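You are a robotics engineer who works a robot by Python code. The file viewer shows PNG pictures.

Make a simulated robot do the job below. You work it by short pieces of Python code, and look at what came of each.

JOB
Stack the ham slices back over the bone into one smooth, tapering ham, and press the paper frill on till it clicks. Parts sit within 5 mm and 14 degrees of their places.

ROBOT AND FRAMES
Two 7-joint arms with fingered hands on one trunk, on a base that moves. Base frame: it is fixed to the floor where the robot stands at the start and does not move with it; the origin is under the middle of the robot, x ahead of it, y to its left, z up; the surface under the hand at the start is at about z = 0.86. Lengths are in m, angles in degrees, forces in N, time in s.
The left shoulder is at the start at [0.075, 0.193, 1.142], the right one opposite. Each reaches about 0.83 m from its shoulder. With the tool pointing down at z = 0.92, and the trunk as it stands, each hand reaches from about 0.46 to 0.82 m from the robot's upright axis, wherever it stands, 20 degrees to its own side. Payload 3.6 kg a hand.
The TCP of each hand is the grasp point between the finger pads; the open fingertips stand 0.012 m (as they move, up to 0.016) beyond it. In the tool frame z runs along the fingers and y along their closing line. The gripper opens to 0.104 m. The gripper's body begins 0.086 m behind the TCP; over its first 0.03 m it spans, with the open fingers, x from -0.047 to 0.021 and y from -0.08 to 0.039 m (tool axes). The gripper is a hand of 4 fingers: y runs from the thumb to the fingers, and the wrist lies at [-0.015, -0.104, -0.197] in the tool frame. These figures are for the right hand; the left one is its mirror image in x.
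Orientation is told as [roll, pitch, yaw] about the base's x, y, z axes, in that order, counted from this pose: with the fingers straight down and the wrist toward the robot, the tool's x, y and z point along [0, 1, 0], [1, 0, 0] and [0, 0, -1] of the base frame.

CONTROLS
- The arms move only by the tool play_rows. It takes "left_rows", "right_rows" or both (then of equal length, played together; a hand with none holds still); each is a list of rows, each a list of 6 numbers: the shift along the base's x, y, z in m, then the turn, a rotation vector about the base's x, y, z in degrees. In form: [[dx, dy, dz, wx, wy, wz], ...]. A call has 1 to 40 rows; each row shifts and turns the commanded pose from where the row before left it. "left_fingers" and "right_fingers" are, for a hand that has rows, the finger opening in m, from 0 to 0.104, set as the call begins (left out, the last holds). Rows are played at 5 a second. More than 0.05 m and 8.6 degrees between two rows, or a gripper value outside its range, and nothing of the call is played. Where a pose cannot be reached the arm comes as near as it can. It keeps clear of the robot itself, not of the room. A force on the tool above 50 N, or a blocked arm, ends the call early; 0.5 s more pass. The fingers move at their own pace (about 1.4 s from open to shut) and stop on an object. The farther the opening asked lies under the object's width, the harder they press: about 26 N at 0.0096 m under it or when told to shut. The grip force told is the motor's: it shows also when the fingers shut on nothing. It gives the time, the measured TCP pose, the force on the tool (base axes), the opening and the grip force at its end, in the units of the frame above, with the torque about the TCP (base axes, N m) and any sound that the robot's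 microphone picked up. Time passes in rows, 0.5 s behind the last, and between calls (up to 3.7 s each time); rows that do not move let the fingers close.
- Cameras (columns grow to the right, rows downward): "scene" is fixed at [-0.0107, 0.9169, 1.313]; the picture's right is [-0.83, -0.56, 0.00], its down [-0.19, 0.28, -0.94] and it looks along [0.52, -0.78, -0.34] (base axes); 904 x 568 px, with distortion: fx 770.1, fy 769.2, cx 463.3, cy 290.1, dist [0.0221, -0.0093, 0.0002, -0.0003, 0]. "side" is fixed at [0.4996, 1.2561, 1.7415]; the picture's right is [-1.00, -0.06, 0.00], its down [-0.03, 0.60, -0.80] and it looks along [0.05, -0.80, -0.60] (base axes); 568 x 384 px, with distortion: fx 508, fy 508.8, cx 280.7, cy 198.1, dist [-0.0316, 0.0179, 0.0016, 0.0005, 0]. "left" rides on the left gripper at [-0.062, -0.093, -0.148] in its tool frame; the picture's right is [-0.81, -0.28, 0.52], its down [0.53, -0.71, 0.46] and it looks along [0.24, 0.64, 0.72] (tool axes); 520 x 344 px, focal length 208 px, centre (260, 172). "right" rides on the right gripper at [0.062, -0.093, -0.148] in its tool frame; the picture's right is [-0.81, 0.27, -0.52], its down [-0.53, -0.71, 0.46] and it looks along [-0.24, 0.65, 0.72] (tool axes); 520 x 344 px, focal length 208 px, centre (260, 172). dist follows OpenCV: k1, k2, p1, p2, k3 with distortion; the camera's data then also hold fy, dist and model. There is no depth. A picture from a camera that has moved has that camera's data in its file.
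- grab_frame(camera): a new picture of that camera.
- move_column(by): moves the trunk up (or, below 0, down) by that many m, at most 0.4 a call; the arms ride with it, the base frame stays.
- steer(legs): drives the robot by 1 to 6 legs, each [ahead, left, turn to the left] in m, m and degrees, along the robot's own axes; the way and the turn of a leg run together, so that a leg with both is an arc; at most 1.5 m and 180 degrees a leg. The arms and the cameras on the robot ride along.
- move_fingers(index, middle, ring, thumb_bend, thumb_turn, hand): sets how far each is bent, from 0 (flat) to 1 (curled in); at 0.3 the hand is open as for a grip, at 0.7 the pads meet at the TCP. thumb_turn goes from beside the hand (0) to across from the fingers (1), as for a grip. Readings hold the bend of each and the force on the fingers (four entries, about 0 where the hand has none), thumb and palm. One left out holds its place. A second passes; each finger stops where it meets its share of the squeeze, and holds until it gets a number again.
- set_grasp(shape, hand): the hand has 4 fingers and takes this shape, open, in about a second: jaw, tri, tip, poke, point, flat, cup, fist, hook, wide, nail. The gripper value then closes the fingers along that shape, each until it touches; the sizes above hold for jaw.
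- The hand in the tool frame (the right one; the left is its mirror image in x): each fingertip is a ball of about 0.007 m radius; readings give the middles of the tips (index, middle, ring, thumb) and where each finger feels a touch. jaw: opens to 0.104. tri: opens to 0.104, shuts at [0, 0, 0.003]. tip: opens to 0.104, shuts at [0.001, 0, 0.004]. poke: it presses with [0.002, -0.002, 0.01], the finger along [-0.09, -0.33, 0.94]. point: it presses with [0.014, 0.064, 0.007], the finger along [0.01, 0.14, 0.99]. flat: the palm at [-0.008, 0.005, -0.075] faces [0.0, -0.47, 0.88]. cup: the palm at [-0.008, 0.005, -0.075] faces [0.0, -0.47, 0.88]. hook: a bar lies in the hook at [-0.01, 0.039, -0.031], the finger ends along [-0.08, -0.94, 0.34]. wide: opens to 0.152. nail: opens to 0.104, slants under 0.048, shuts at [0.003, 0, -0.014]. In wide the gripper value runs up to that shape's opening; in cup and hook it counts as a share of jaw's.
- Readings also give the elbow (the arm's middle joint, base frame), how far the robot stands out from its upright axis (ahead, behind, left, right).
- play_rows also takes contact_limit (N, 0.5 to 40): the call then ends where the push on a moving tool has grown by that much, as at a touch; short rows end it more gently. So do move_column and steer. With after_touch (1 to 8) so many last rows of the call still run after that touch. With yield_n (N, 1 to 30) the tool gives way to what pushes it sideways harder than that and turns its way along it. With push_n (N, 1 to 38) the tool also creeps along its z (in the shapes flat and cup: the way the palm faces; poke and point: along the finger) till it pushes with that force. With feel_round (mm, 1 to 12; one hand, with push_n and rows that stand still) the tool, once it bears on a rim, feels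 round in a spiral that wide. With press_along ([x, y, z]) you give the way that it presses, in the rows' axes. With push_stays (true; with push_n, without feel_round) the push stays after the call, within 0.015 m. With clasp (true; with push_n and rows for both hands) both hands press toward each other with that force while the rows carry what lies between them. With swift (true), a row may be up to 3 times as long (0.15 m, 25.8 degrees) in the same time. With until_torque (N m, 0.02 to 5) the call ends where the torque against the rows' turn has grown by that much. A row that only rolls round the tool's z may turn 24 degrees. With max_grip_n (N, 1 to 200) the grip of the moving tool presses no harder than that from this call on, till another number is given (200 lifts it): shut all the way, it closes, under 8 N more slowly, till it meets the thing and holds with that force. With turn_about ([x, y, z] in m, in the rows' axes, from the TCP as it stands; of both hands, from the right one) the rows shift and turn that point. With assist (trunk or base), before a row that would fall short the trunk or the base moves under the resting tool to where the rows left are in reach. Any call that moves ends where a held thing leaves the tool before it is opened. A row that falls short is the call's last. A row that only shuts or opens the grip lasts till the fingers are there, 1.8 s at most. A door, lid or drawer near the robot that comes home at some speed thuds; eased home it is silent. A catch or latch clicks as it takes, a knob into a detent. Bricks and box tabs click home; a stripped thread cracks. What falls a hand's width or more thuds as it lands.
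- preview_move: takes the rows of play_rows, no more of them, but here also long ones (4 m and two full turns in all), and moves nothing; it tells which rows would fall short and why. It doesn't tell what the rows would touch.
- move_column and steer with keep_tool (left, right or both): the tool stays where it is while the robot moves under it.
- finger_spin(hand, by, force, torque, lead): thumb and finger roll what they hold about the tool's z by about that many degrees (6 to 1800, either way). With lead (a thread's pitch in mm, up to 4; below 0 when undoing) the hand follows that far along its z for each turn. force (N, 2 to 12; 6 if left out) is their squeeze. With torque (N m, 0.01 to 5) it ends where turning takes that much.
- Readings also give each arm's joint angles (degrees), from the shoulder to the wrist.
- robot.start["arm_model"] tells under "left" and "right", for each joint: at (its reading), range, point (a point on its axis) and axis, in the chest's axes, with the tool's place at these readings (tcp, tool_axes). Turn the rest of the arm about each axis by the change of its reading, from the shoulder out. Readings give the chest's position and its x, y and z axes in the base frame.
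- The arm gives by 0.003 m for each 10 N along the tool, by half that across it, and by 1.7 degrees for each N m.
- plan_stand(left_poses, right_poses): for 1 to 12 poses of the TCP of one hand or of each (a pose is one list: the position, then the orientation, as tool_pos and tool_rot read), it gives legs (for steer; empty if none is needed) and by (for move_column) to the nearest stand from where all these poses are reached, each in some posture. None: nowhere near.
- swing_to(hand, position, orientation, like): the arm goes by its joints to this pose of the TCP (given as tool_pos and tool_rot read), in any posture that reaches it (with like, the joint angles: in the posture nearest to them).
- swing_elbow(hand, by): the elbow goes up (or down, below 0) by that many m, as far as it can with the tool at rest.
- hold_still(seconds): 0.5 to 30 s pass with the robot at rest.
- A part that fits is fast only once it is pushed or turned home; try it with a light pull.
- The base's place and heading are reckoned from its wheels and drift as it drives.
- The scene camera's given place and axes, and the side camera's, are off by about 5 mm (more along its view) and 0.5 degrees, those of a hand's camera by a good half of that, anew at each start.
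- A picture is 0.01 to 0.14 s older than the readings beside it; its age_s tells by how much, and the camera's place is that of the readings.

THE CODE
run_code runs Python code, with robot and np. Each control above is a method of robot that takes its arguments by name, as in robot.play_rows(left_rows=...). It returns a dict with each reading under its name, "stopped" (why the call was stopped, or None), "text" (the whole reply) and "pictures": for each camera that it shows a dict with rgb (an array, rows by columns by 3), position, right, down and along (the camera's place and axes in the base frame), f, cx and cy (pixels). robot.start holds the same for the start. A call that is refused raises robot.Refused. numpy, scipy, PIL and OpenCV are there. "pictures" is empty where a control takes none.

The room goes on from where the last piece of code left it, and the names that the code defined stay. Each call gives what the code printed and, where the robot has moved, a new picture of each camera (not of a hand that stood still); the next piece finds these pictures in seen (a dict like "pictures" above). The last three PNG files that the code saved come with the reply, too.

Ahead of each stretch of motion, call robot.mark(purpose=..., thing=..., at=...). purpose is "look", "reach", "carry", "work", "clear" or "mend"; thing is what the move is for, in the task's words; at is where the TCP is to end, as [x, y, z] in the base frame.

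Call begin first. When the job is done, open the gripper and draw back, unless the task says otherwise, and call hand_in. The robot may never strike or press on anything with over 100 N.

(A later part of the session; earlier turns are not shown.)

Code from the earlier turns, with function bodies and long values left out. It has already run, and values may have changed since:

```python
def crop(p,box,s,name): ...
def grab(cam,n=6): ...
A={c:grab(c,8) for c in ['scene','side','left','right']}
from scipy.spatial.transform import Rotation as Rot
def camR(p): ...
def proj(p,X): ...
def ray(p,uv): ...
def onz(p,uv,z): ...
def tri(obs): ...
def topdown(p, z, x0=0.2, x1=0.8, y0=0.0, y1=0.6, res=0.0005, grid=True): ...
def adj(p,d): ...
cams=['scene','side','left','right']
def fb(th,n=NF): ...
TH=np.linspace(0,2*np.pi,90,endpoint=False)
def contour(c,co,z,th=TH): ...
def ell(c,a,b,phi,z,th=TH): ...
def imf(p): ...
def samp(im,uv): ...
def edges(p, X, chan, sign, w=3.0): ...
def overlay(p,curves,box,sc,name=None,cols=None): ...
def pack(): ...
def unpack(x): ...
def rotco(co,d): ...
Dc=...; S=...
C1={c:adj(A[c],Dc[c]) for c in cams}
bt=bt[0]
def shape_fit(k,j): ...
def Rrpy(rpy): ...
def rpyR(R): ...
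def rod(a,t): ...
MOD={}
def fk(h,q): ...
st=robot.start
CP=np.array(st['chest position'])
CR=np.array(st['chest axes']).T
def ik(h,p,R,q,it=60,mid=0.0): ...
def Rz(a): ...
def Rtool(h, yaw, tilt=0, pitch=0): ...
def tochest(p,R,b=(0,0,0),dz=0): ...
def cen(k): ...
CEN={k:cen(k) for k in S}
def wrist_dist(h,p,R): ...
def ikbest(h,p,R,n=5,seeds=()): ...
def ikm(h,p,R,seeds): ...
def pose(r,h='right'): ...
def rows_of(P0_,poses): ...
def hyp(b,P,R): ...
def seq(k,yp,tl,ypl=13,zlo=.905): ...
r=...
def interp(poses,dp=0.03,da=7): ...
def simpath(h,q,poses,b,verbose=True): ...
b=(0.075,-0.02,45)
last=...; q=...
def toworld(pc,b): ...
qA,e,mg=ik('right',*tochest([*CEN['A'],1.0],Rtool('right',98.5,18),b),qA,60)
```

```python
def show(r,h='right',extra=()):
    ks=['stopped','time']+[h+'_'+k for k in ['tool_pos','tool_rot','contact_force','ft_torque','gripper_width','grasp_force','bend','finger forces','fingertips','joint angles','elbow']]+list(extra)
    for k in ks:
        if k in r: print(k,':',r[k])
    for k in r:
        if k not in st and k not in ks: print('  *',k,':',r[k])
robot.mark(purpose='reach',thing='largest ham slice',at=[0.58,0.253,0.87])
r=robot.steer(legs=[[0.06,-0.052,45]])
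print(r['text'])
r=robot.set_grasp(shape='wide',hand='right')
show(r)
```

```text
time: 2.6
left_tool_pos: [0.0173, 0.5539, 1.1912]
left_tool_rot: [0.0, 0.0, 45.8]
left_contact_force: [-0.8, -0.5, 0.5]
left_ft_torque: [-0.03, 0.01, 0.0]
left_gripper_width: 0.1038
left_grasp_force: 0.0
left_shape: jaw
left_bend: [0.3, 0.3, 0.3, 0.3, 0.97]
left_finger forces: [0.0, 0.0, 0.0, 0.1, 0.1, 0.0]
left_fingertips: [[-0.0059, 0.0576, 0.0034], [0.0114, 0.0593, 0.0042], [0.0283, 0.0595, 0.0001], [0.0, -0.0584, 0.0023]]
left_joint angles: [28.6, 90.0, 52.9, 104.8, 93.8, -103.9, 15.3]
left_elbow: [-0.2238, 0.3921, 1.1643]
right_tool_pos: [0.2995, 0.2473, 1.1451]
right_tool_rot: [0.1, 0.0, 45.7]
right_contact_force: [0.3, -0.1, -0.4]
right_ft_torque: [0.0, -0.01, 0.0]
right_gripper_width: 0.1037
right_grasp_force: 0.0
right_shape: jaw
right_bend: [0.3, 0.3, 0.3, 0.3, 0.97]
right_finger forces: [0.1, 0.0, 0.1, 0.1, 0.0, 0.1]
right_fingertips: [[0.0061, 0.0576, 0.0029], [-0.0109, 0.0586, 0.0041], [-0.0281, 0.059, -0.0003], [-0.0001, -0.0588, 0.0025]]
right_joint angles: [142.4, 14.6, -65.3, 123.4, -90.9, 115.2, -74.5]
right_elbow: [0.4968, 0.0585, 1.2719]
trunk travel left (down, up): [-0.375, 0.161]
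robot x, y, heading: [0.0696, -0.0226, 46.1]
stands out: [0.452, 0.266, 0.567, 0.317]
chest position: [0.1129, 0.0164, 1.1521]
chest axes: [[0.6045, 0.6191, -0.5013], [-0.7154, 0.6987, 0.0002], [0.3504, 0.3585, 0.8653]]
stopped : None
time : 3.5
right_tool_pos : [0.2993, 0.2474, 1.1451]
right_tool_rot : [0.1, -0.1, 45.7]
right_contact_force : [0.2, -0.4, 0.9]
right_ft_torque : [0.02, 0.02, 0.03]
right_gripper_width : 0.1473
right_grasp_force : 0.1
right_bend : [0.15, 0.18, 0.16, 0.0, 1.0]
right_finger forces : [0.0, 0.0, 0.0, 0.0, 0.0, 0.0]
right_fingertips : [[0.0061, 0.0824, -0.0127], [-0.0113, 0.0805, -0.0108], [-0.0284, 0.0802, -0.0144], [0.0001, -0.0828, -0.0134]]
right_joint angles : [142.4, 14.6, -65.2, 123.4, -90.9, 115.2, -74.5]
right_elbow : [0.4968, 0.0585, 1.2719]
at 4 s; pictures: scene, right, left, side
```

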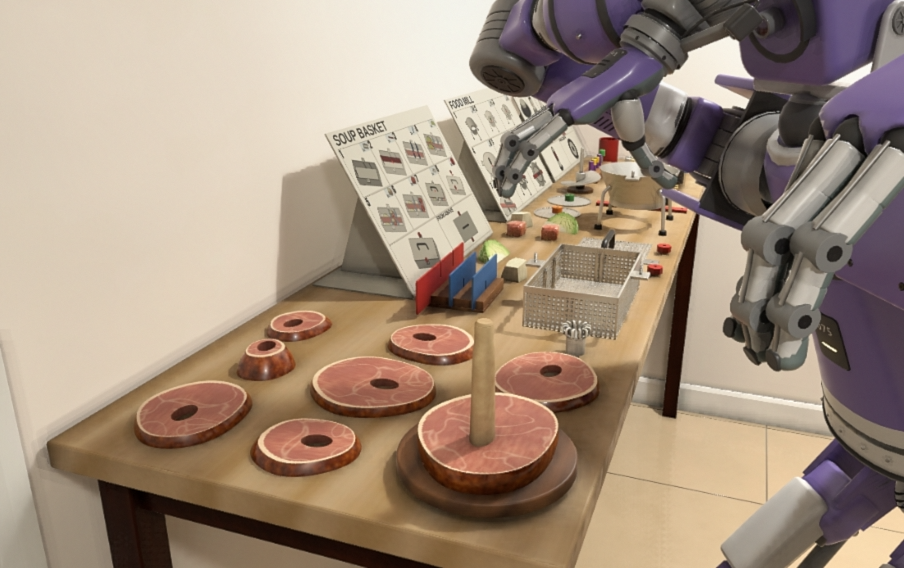

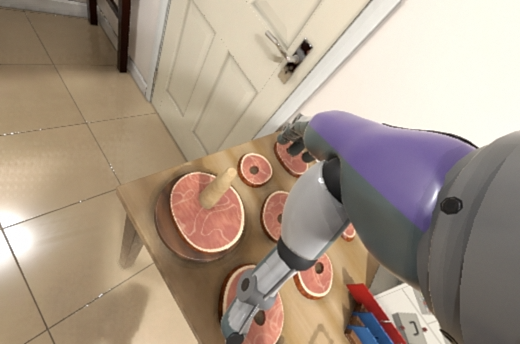

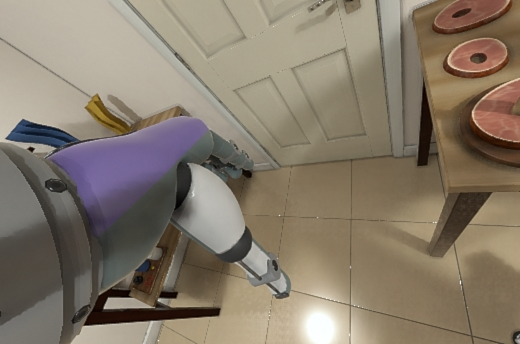

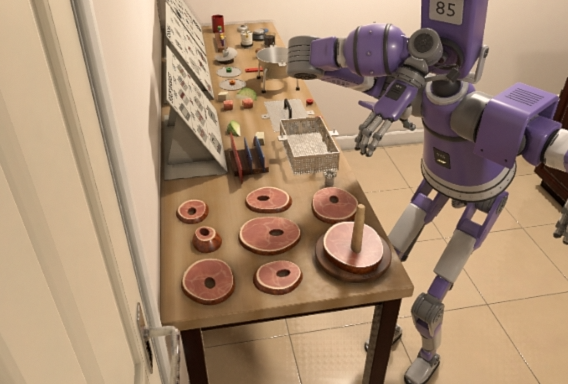

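```python
cur=r
B1={c:grab(c,8) for c in cams}
for c in ['left','right']: B1[c]['cx']=259.5;B1[c]['cy']=171.5
def adjt(p,dt):
    # mount offset given in the camera's own axes
    M=camR(p); return adj(p,np.r_[M.T@dt[:3],M.T@dt[3:6]])
DT={c:np.r_[camR(A[c])@Dc[c][:3],camR(A[c])@Dc[c][3:]] for c in cams}
print(DT)
cv=[contour(s['c'],s['co'],s['z']) for s in S.values()]+[ell(s['c'],s['a'],s['b'],s['phi'],s['z'],TH[::3]) for k,s in S.items() if k!='U']+[ell(bt,.008,.008,0,bt[2],TH[::5])]
overlay(adjt(B1['right'],DT['right']),cv,(130,100,370,344),5,'a.png')
overlay(adjt(B1['left'],DT['left']),cv,(400,0,520,200),5,'b.png')
p,R=pose(cur); tips=p+np.array(cur['right_fingertips'])@R.T
overlay(C1['scene']|{'rgb':B1['scene']['rgb']},[tips]+[t+0.007*np.stack([np.cos(TH[::6])[:,None]*C1['scene']['right']+np.sin(TH[::6])[:,None]*C1['scene']['down']])[0] for t in tips],(470,20,720,220),6,'c.png');
```

```text
{'scene': array([-5.5661, -5.0634,  0.2472, -0.1848, -0.0901, -0.4456]), 'side': array([ 4.4406, -1.4911, -2.9989, -0.2608,  0.1596,  0.0219]), 'left': array([ 2.1486, -0.3257, -0.0732, -0.2098,  0.1742, -0.2231]), 'right': array([-0.7842,  0.0527,  1.2349, -0.4494, -0.1573,  0.1786])}
at 4 s; pictures: a.png, b.png, c.png
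```

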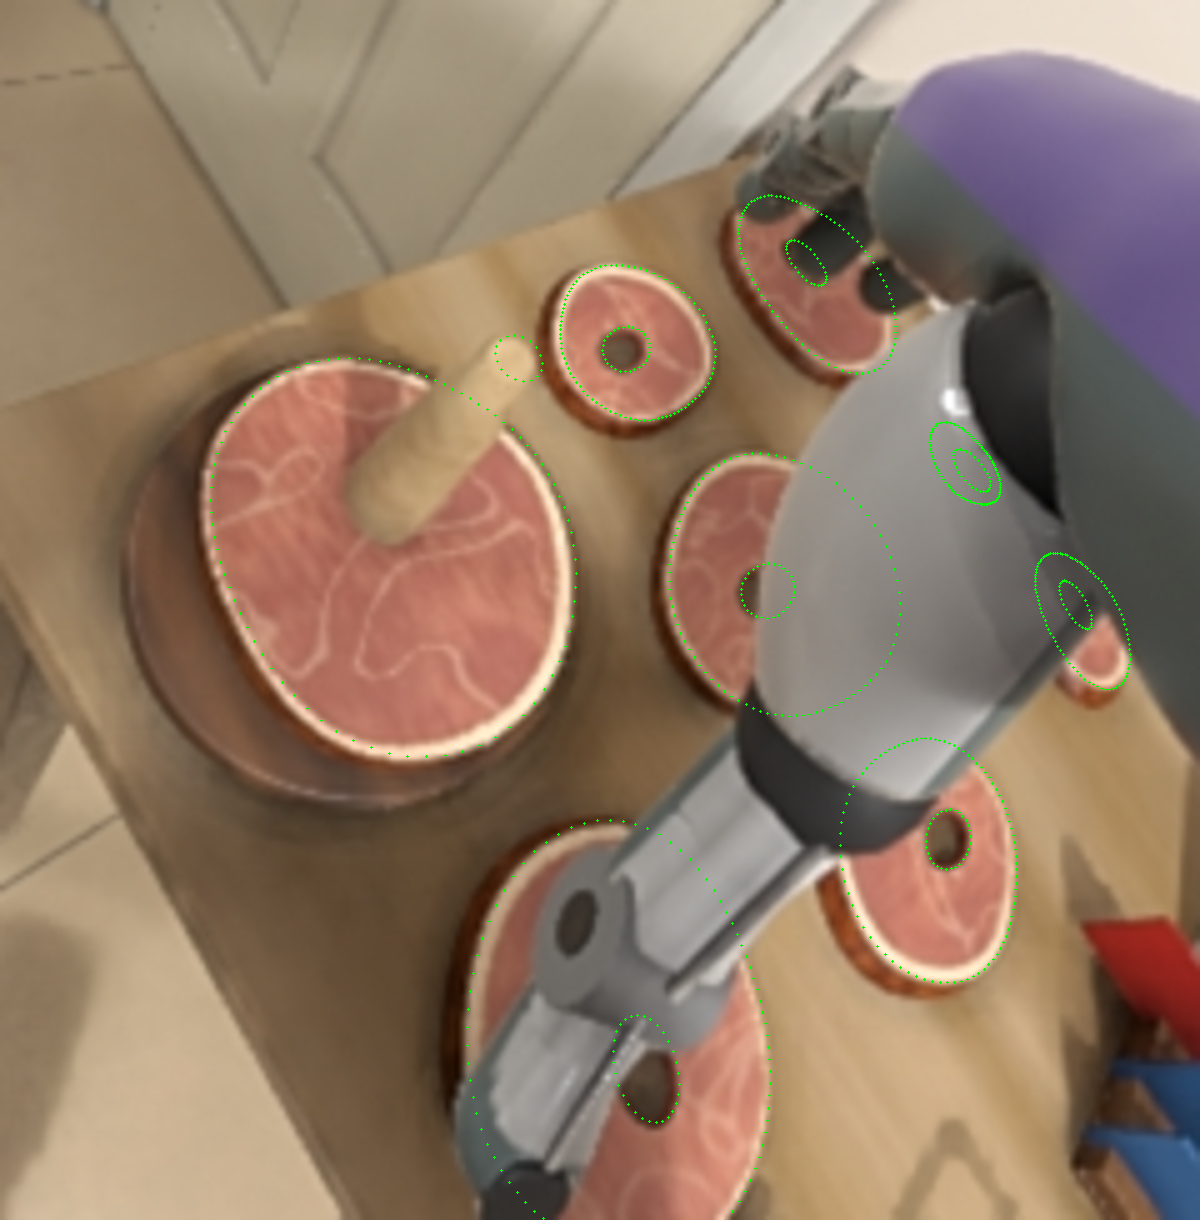

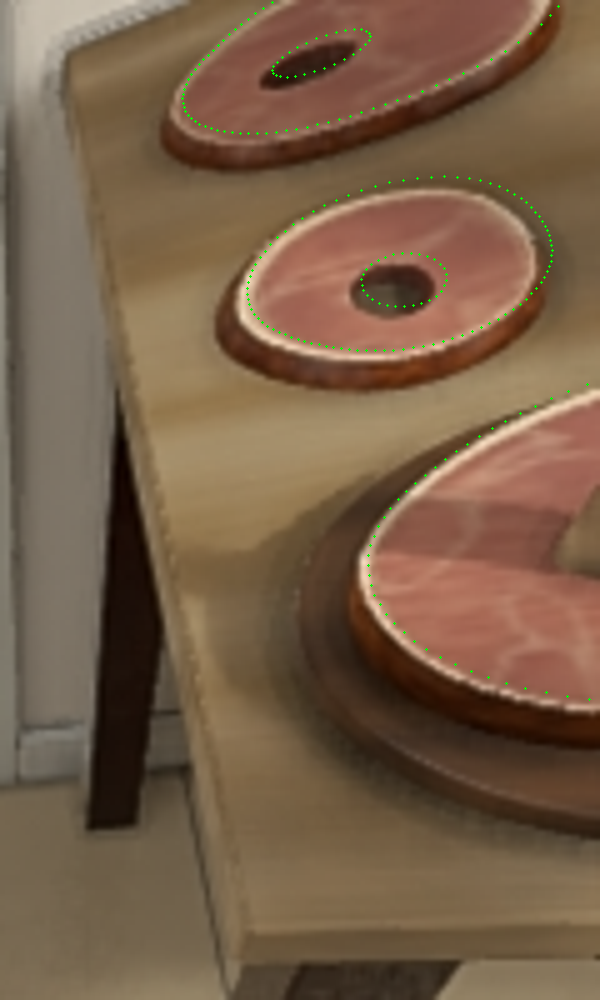

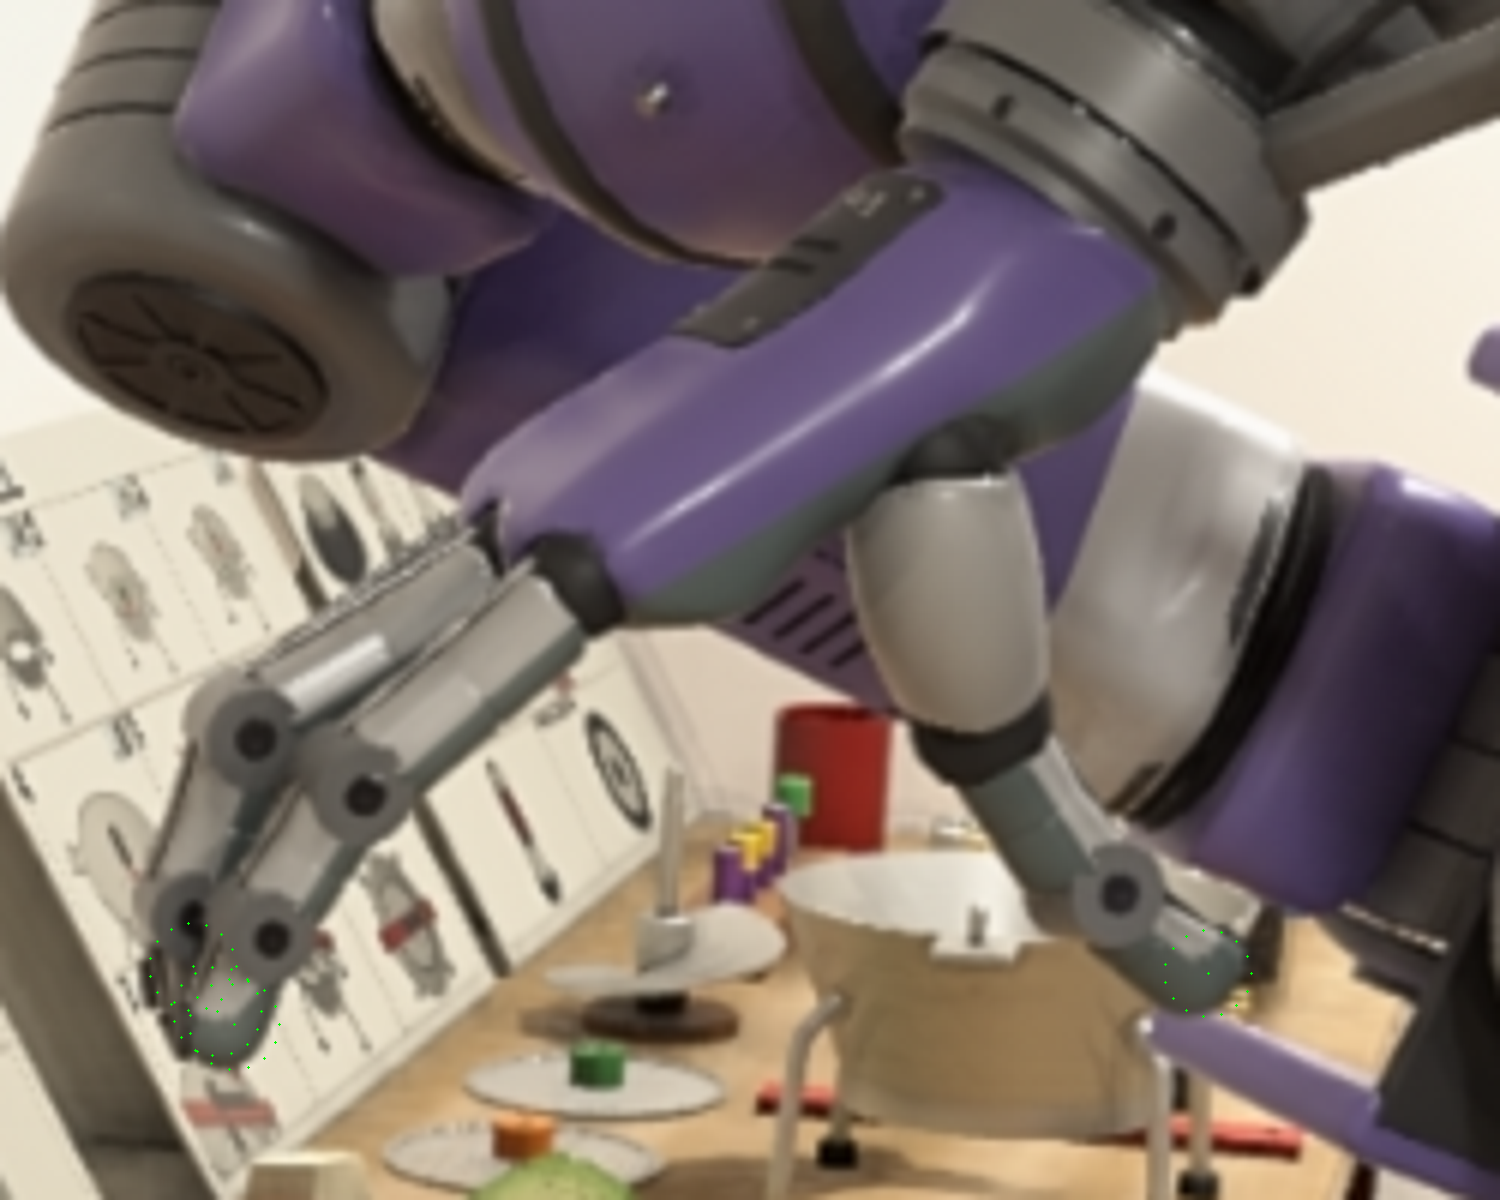

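```python
def on_toolx(cam,uv,p,R,x):
    d=ray(cam,uv)[0]; o=R.T@(cam['position']-p); d=R.T@d; return o+d*(x-o[0])/d[0]
p,R=pose(cur)
def uvc(u,v,o=(470,20),s=6): return np.array([(u+.5)/s-.5+o[0],(v+.5)/s-.5+o[1]])
print('right wide')
for n,(u,v),x in [('iMCP',(570,585),.012),('iPIP',(365,795),.020),('iDIP',(270,937),.016),('itip',(226,1020),.006),('mPIP',(255,740),-.002),('mDIP',(192,920),-.002),('tCMC',(960,450),.002),('tMCP',(985,745),.0),('tIP',(1120,892),.009),('ttip',(1200,970),0),
                  ('palm1',(640,622),.012),('palm2',(720,618),.012),('palm3',(800,545),.012),('palm4',(870,500),.012)]:
    print(n,np.round(on_toolx(C1['scene'],uvc(u,v),p,R,x)*1e3,1))
RC=adjt(B1['right'],DT['right'])
X,e=tri([(C1['scene'],uvc(1120,892)),(RC,uvc(576,922,(130,100),5))]); print('tIP tri',R.T@(X-p)*1e3,e)
print('left jaw')
pl,Rl=pose(st,'left')
for n,(u,v),x in [('rPIP',(148,600),.039),('rDIP',(140,768),.037),('rtip',(187,868),.028),('iPIP',(362,617),-.002),('iDIP',(328,765),.001),('itip',(340,852),-.006),('tMCP',(815,570),0),('tIP',(822,803),.009),('ttip',(897,945),0)]:
    print(n,np.round(on_toolx(C1['scene'],uvc(u,v,(280,0),5),pl,Rl,x)*1e3,1))
crop(B1['right'],(200,90,400,344),5,'a.png')
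crop(A['right'],(200,90,400,344),5,'b.png')
crop(B1['side'],(340,60,440,170),10,'c.png')
```

```text
right wide
iMCP [ 12.   33.6 -79.4]
iPIP [ 20.   66.9 -50.1]
iDIP [ 16.   79.8 -28.2]
itip [  6.   83.7 -13.3]
mPIP [ -2.   78.2 -55. ]
mDIP [ -2.   87.4 -27.5]
tCMC [  2.  -31.6 -97.2]
tMCP [  0.  -40.8 -51.5]
tIP [  9.  -61.8 -29.1]
ttip [  0.  -81.5 -13.9]
palm1 [ 12.   22.2 -73.6]
palm2 [ 12.    9.4 -74. ]
palm3 [ 12.   -2.6 -84.6]
palm4 [ 12.  -13.4 -91.1]
tIP tri [  6.5893 -63.9058 -28.1407] [array([0.9, 0.4]), array([ 1.4, -1.1])]
left jaw
rPIP [ 39.  54. -45.]
rDIP [ 37.   60.1 -18.1]
rtip [28.  60.1 -0.6]
iPIP [ -2.   47.1 -38.3]
iDIP [  1.   53.4 -14.1]
itip [-6.  58.   2.1]
tMCP [  0.  -44.5 -53.2]
tIP [  9.  -52.  -20.7]
ttip [  0.  -59.5   1.4]
at 4 s; pictures: a.png, b.png, c.png
```

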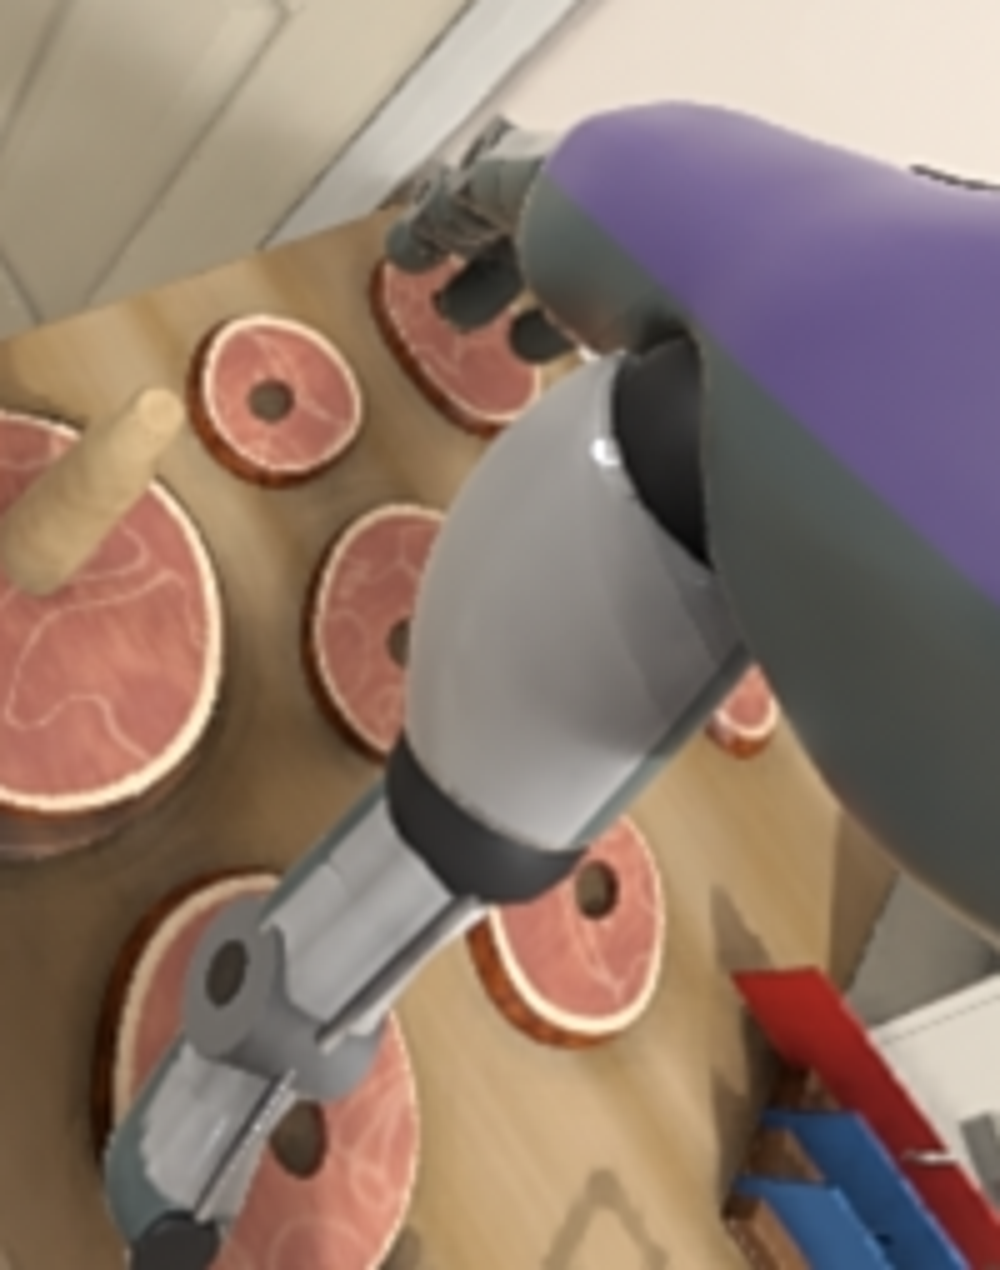

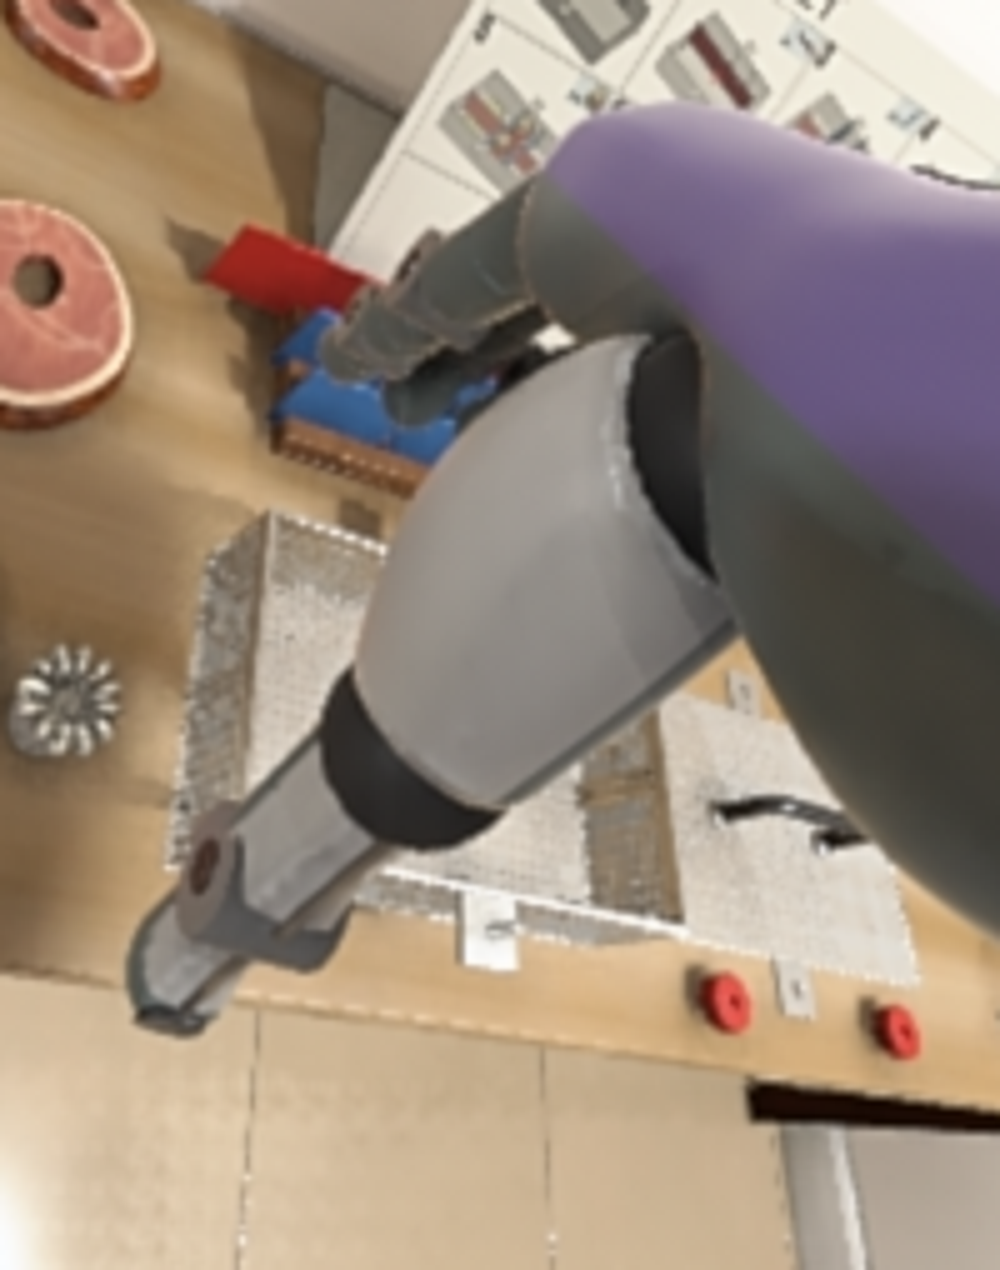

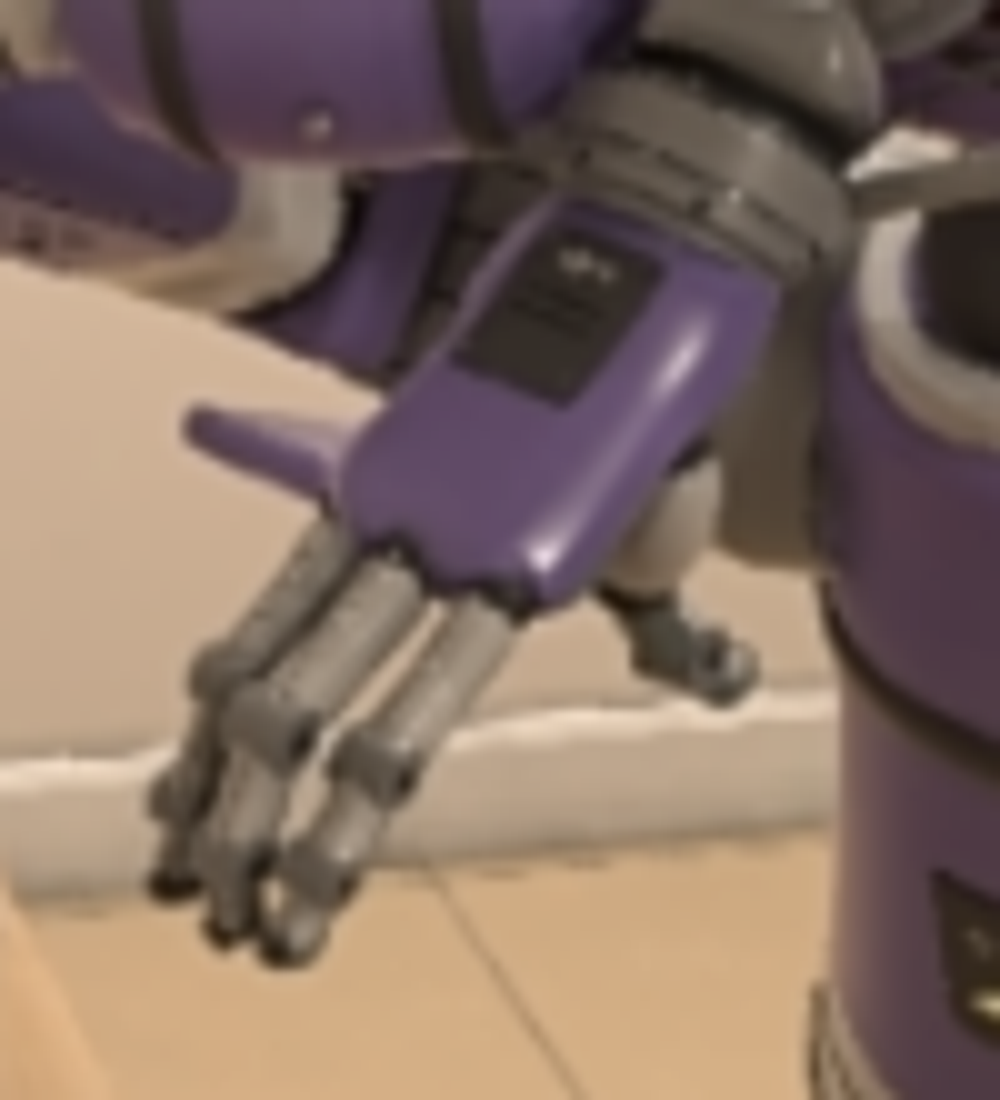

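```python
r=robot.move_fingers(index=0.08,middle=0.10,ring=0.0,thumb_bend=0.22,hand='right'); cur=r
show(r)
g=grab('scene',4); p,R=pose(cur); tips=p+np.array(cur['right_fingertips'])@R.T
def balls(cam,tips): return [t+0.007*(np.cos(TH[::6])[:,None]*cam['right']+np.sin(TH[::6])[:,None]*cam['down']) for t in tips]
overlay(C1['scene']|{'rgb':g['rgb']},balls(C1['scene'],tips),(470,20,720,220),6,'c.png');
```

```text
stopped : None
time : 4.8
right_tool_pos : [0.2992, 0.2474, 1.1451]
right_tool_rot : [0.1, 0.0, 45.7]
right_contact_force : [0.3, -0.1, -0.2]
right_ft_torque : [0.02, -0.01, 0.01]
right_gripper_width : 0.1393
right_grasp_force : 0.1
right_bend : [0.08, 0.15, 0.01, 0.27, 1.0]
right_finger forces : [0.0, 0.1, 0.0, 0.1, 0.0, 0.0]
right_fingertips : [[0.0104, 0.0877, -0.0154], [-0.0114, 0.0841, -0.0048], [-0.0319, 0.097, -0.0228], [-0.0185, -0.064, -0.0033]]
right_joint angles : [142.4, 14.6, -65.2, 123.4, -90.9, 115.2, -74.5]
right_elbow : [0.4968, 0.0585, 1.2719]
  * left_mean force : [0.17, -0.02, 0.15]
  * right_mean force : [-0.18, 0.24, -0.01]
at 5 s; pictures: scene, right, side, c.png
```

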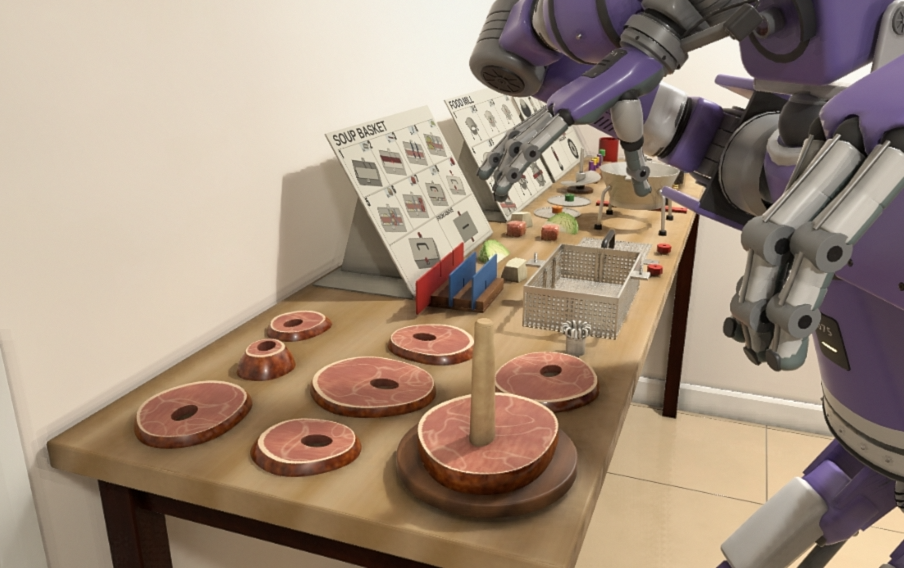

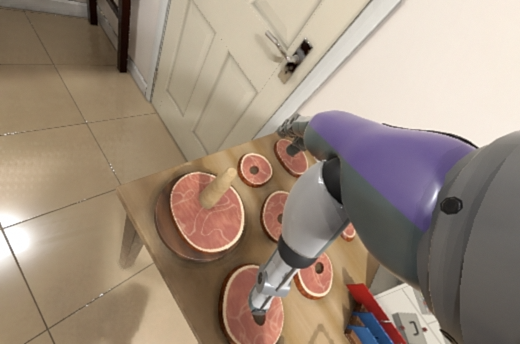

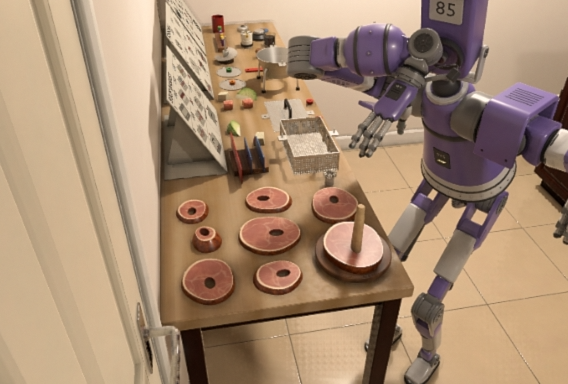

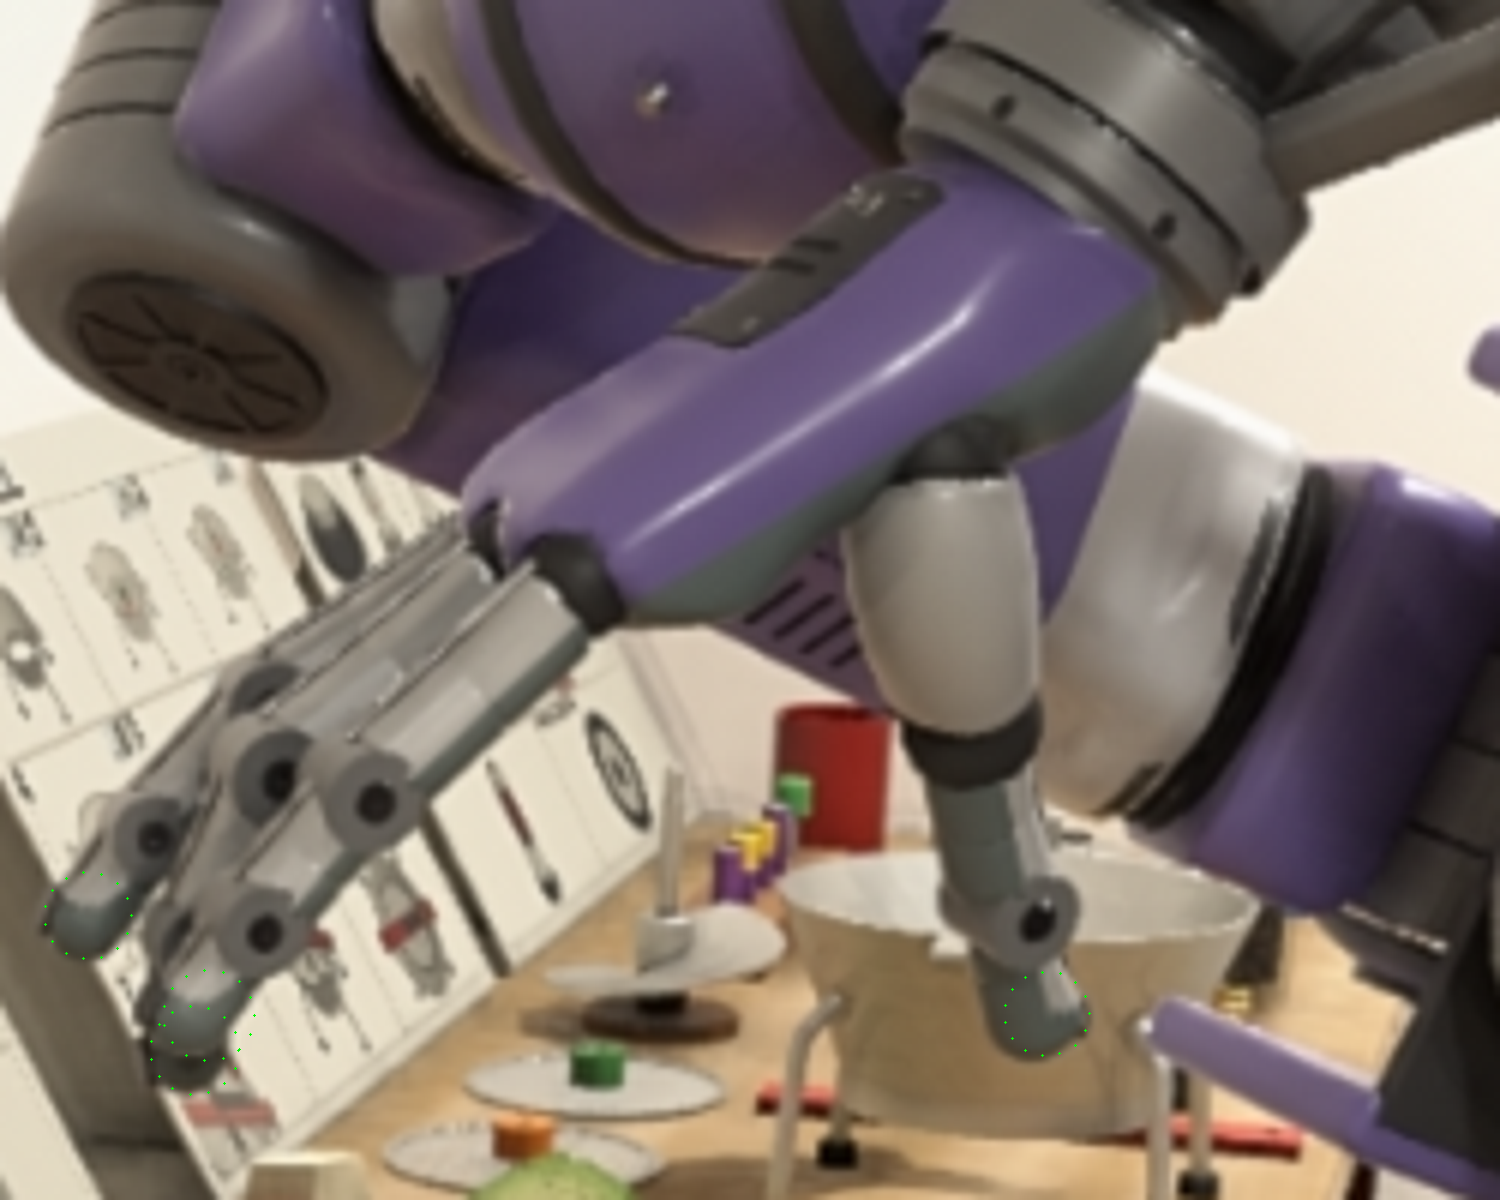

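```python
print(cur['text'])
r=robot.grab_frame(camera='right'); print(r.keys()); print(r['text'])
p,R=pose(cur)
for n,(u,v),x in [('iPIP',(377,803),.021),('iDIP',(264,933),.019),('itip',(196,1018),.0104),('mPIP',(278,778),-.002),('mDIP',(175,930),-.003),('rDIP',(155,838),-.023),('rtip',(88,916),-.032),('tIP',(1040,922),-.006),('ttip',(1040,1012),-.0185)]:
    print(n,np.round(on_toolx(C1['scene'],uvc(u,v),p,R,x)*1e3,1))
```

```text
time: 4.8
left_tool_pos: [0.0169, 0.5539, 1.1911]
left_tool_rot: [0.0, 0.0, 45.8]
left_contact_force: [0.0, -0.3, -0.2]
left_mean force: [0.17, -0.02, 0.15]
left_ft_torque: [-0.02, 0.01, 0.02]
left_gripper_width: 0.1038
left_grasp_force: 0.0
left_shape: jaw
left_bend: [0.3, 0.3, 0.3, 0.3, 0.97]
left_finger forces: [0.1, 0.1, 0.1, 0.0, 0.1, 0.1]
left_fingertips: [[-0.0059, 0.0576, 0.0034], [0.0114, 0.0593, 0.0042], [0.0283, 0.0595, 0.0001], [0.0, -0.0584, 0.0023]]
left_joint angles: [28.6, 90.0, 52.9, 104.8, 93.8, -103.9, 15.3]
left_elbow: [-0.2238, 0.3921, 1.1643]
right_tool_pos: [0.2992, 0.2474, 1.1451]
right_tool_rot: [0.1, 0.0, 45.7]
right_contact_force: [0.3, -0.1, -0.2]
right_mean force: [-0.18, 0.24, -0.01]
right_ft_torque: [0.02, -0.01, 0.01]
right_gripper_width: 0.1393
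right_grasp_force: 0.1
right_shape: fingers
right_bend: [0.08, 0.15, 0.01, 0.27, 1.0]
right_finger forces: [0.0, 0.1, 0.0, 0.1, 0.0, 0.0]
right_fingertips: [[0.0104, 0.0877, -0.0154], [-0.0114, 0.0841, -0.0048], [-0.0319, 0.097, -0.0228], [-0.0185, -0.064, -0.0033]]
right_joint angles: [142.4, 14.6, -65.2, 123.4, -90.9, 115.2, -74.5]
right_elbow: [0.4968, 0.0585, 1.2719]
trunk travel left (down, up): [-0.375, 0.161]
robot x, y, heading: [0.0697, -0.0226, 46.1]
stands out: [0.461, 0.266, 0.567, 0.317]
chest position: [0.1128, 0.0165, 1.1521]
chest axes: [[0.6043, 0.6193, -0.5013], [-0.7157, 0.6984, 0.0], [0.3501, 0.3587, 0.8653]]
dict_keys(['stopped', 'text', 'taken', 'pictures'])
taken
iPIP [ 21.   65.3 -49.2]
iDIP [ 19.   81.7 -29.7]
itip [ 10.4  89.7 -15. ]
mPIP [ -2.   74.3 -49.3]
mDIP [ -3.   89.9 -26. ]
rDIP [-23.   88.3 -36.6]
rtip [-32.   96.9 -22.7]
tIP [ -6.  -55.6 -21.4]
ttip [-18.5 -62.8  -3.6]
at 5 s; pictures: none, as the robot has not moved
```

```python
r=robot.move_fingers(index=0.0,middle=0.0,thumb_turn=0.82,hand='right'); cur=r
show(r)
g=grab('scene',4); p,R=pose(cur); tips=p+np.array(cur['right_fingertips'])@R.T
overlay(C1['scene']|{'rgb':g['rgb']},balls(C1['scene'],tips),(470,20,720,220),6,'c.png');
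```

```text
stopped : None
time : 6.0
right_tool_pos : [0.2992, 0.2474, 1.1451]
right_tool_rot : [0.1, 0.0, 45.7]
right_contact_force : [-0.4, 0.0, -0.6]
right_ft_torque : [0.02, -0.04, 0.0]
right_gripper_width : 0.1507
right_grasp_force : 0.0
right_bend : [0.0, 0.01, 0.0, 0.28, 0.81]
right_finger forces : [0.0, 0.0, 0.0, 0.0, 0.0, 0.1]
right_fingertips : [[0.0116, 0.0969, -0.024], [-0.0103, 0.1052, -0.0192], [-0.0334, 0.097, -0.0242], [0.0268, -0.0676, -0.0025]]
right_joint angles : [142.4, 14.6, -65.3, 123.4, -90.9, 115.2, -74.5]
right_elbow : [0.4968, 0.0585, 1.2719]
  * left_mean force : [0.11, -0.18, -0.07]
  * right_mean force : [0.1, 0.0, 0.18]
at 6 s; pictures: scene, right, side, c.png
```

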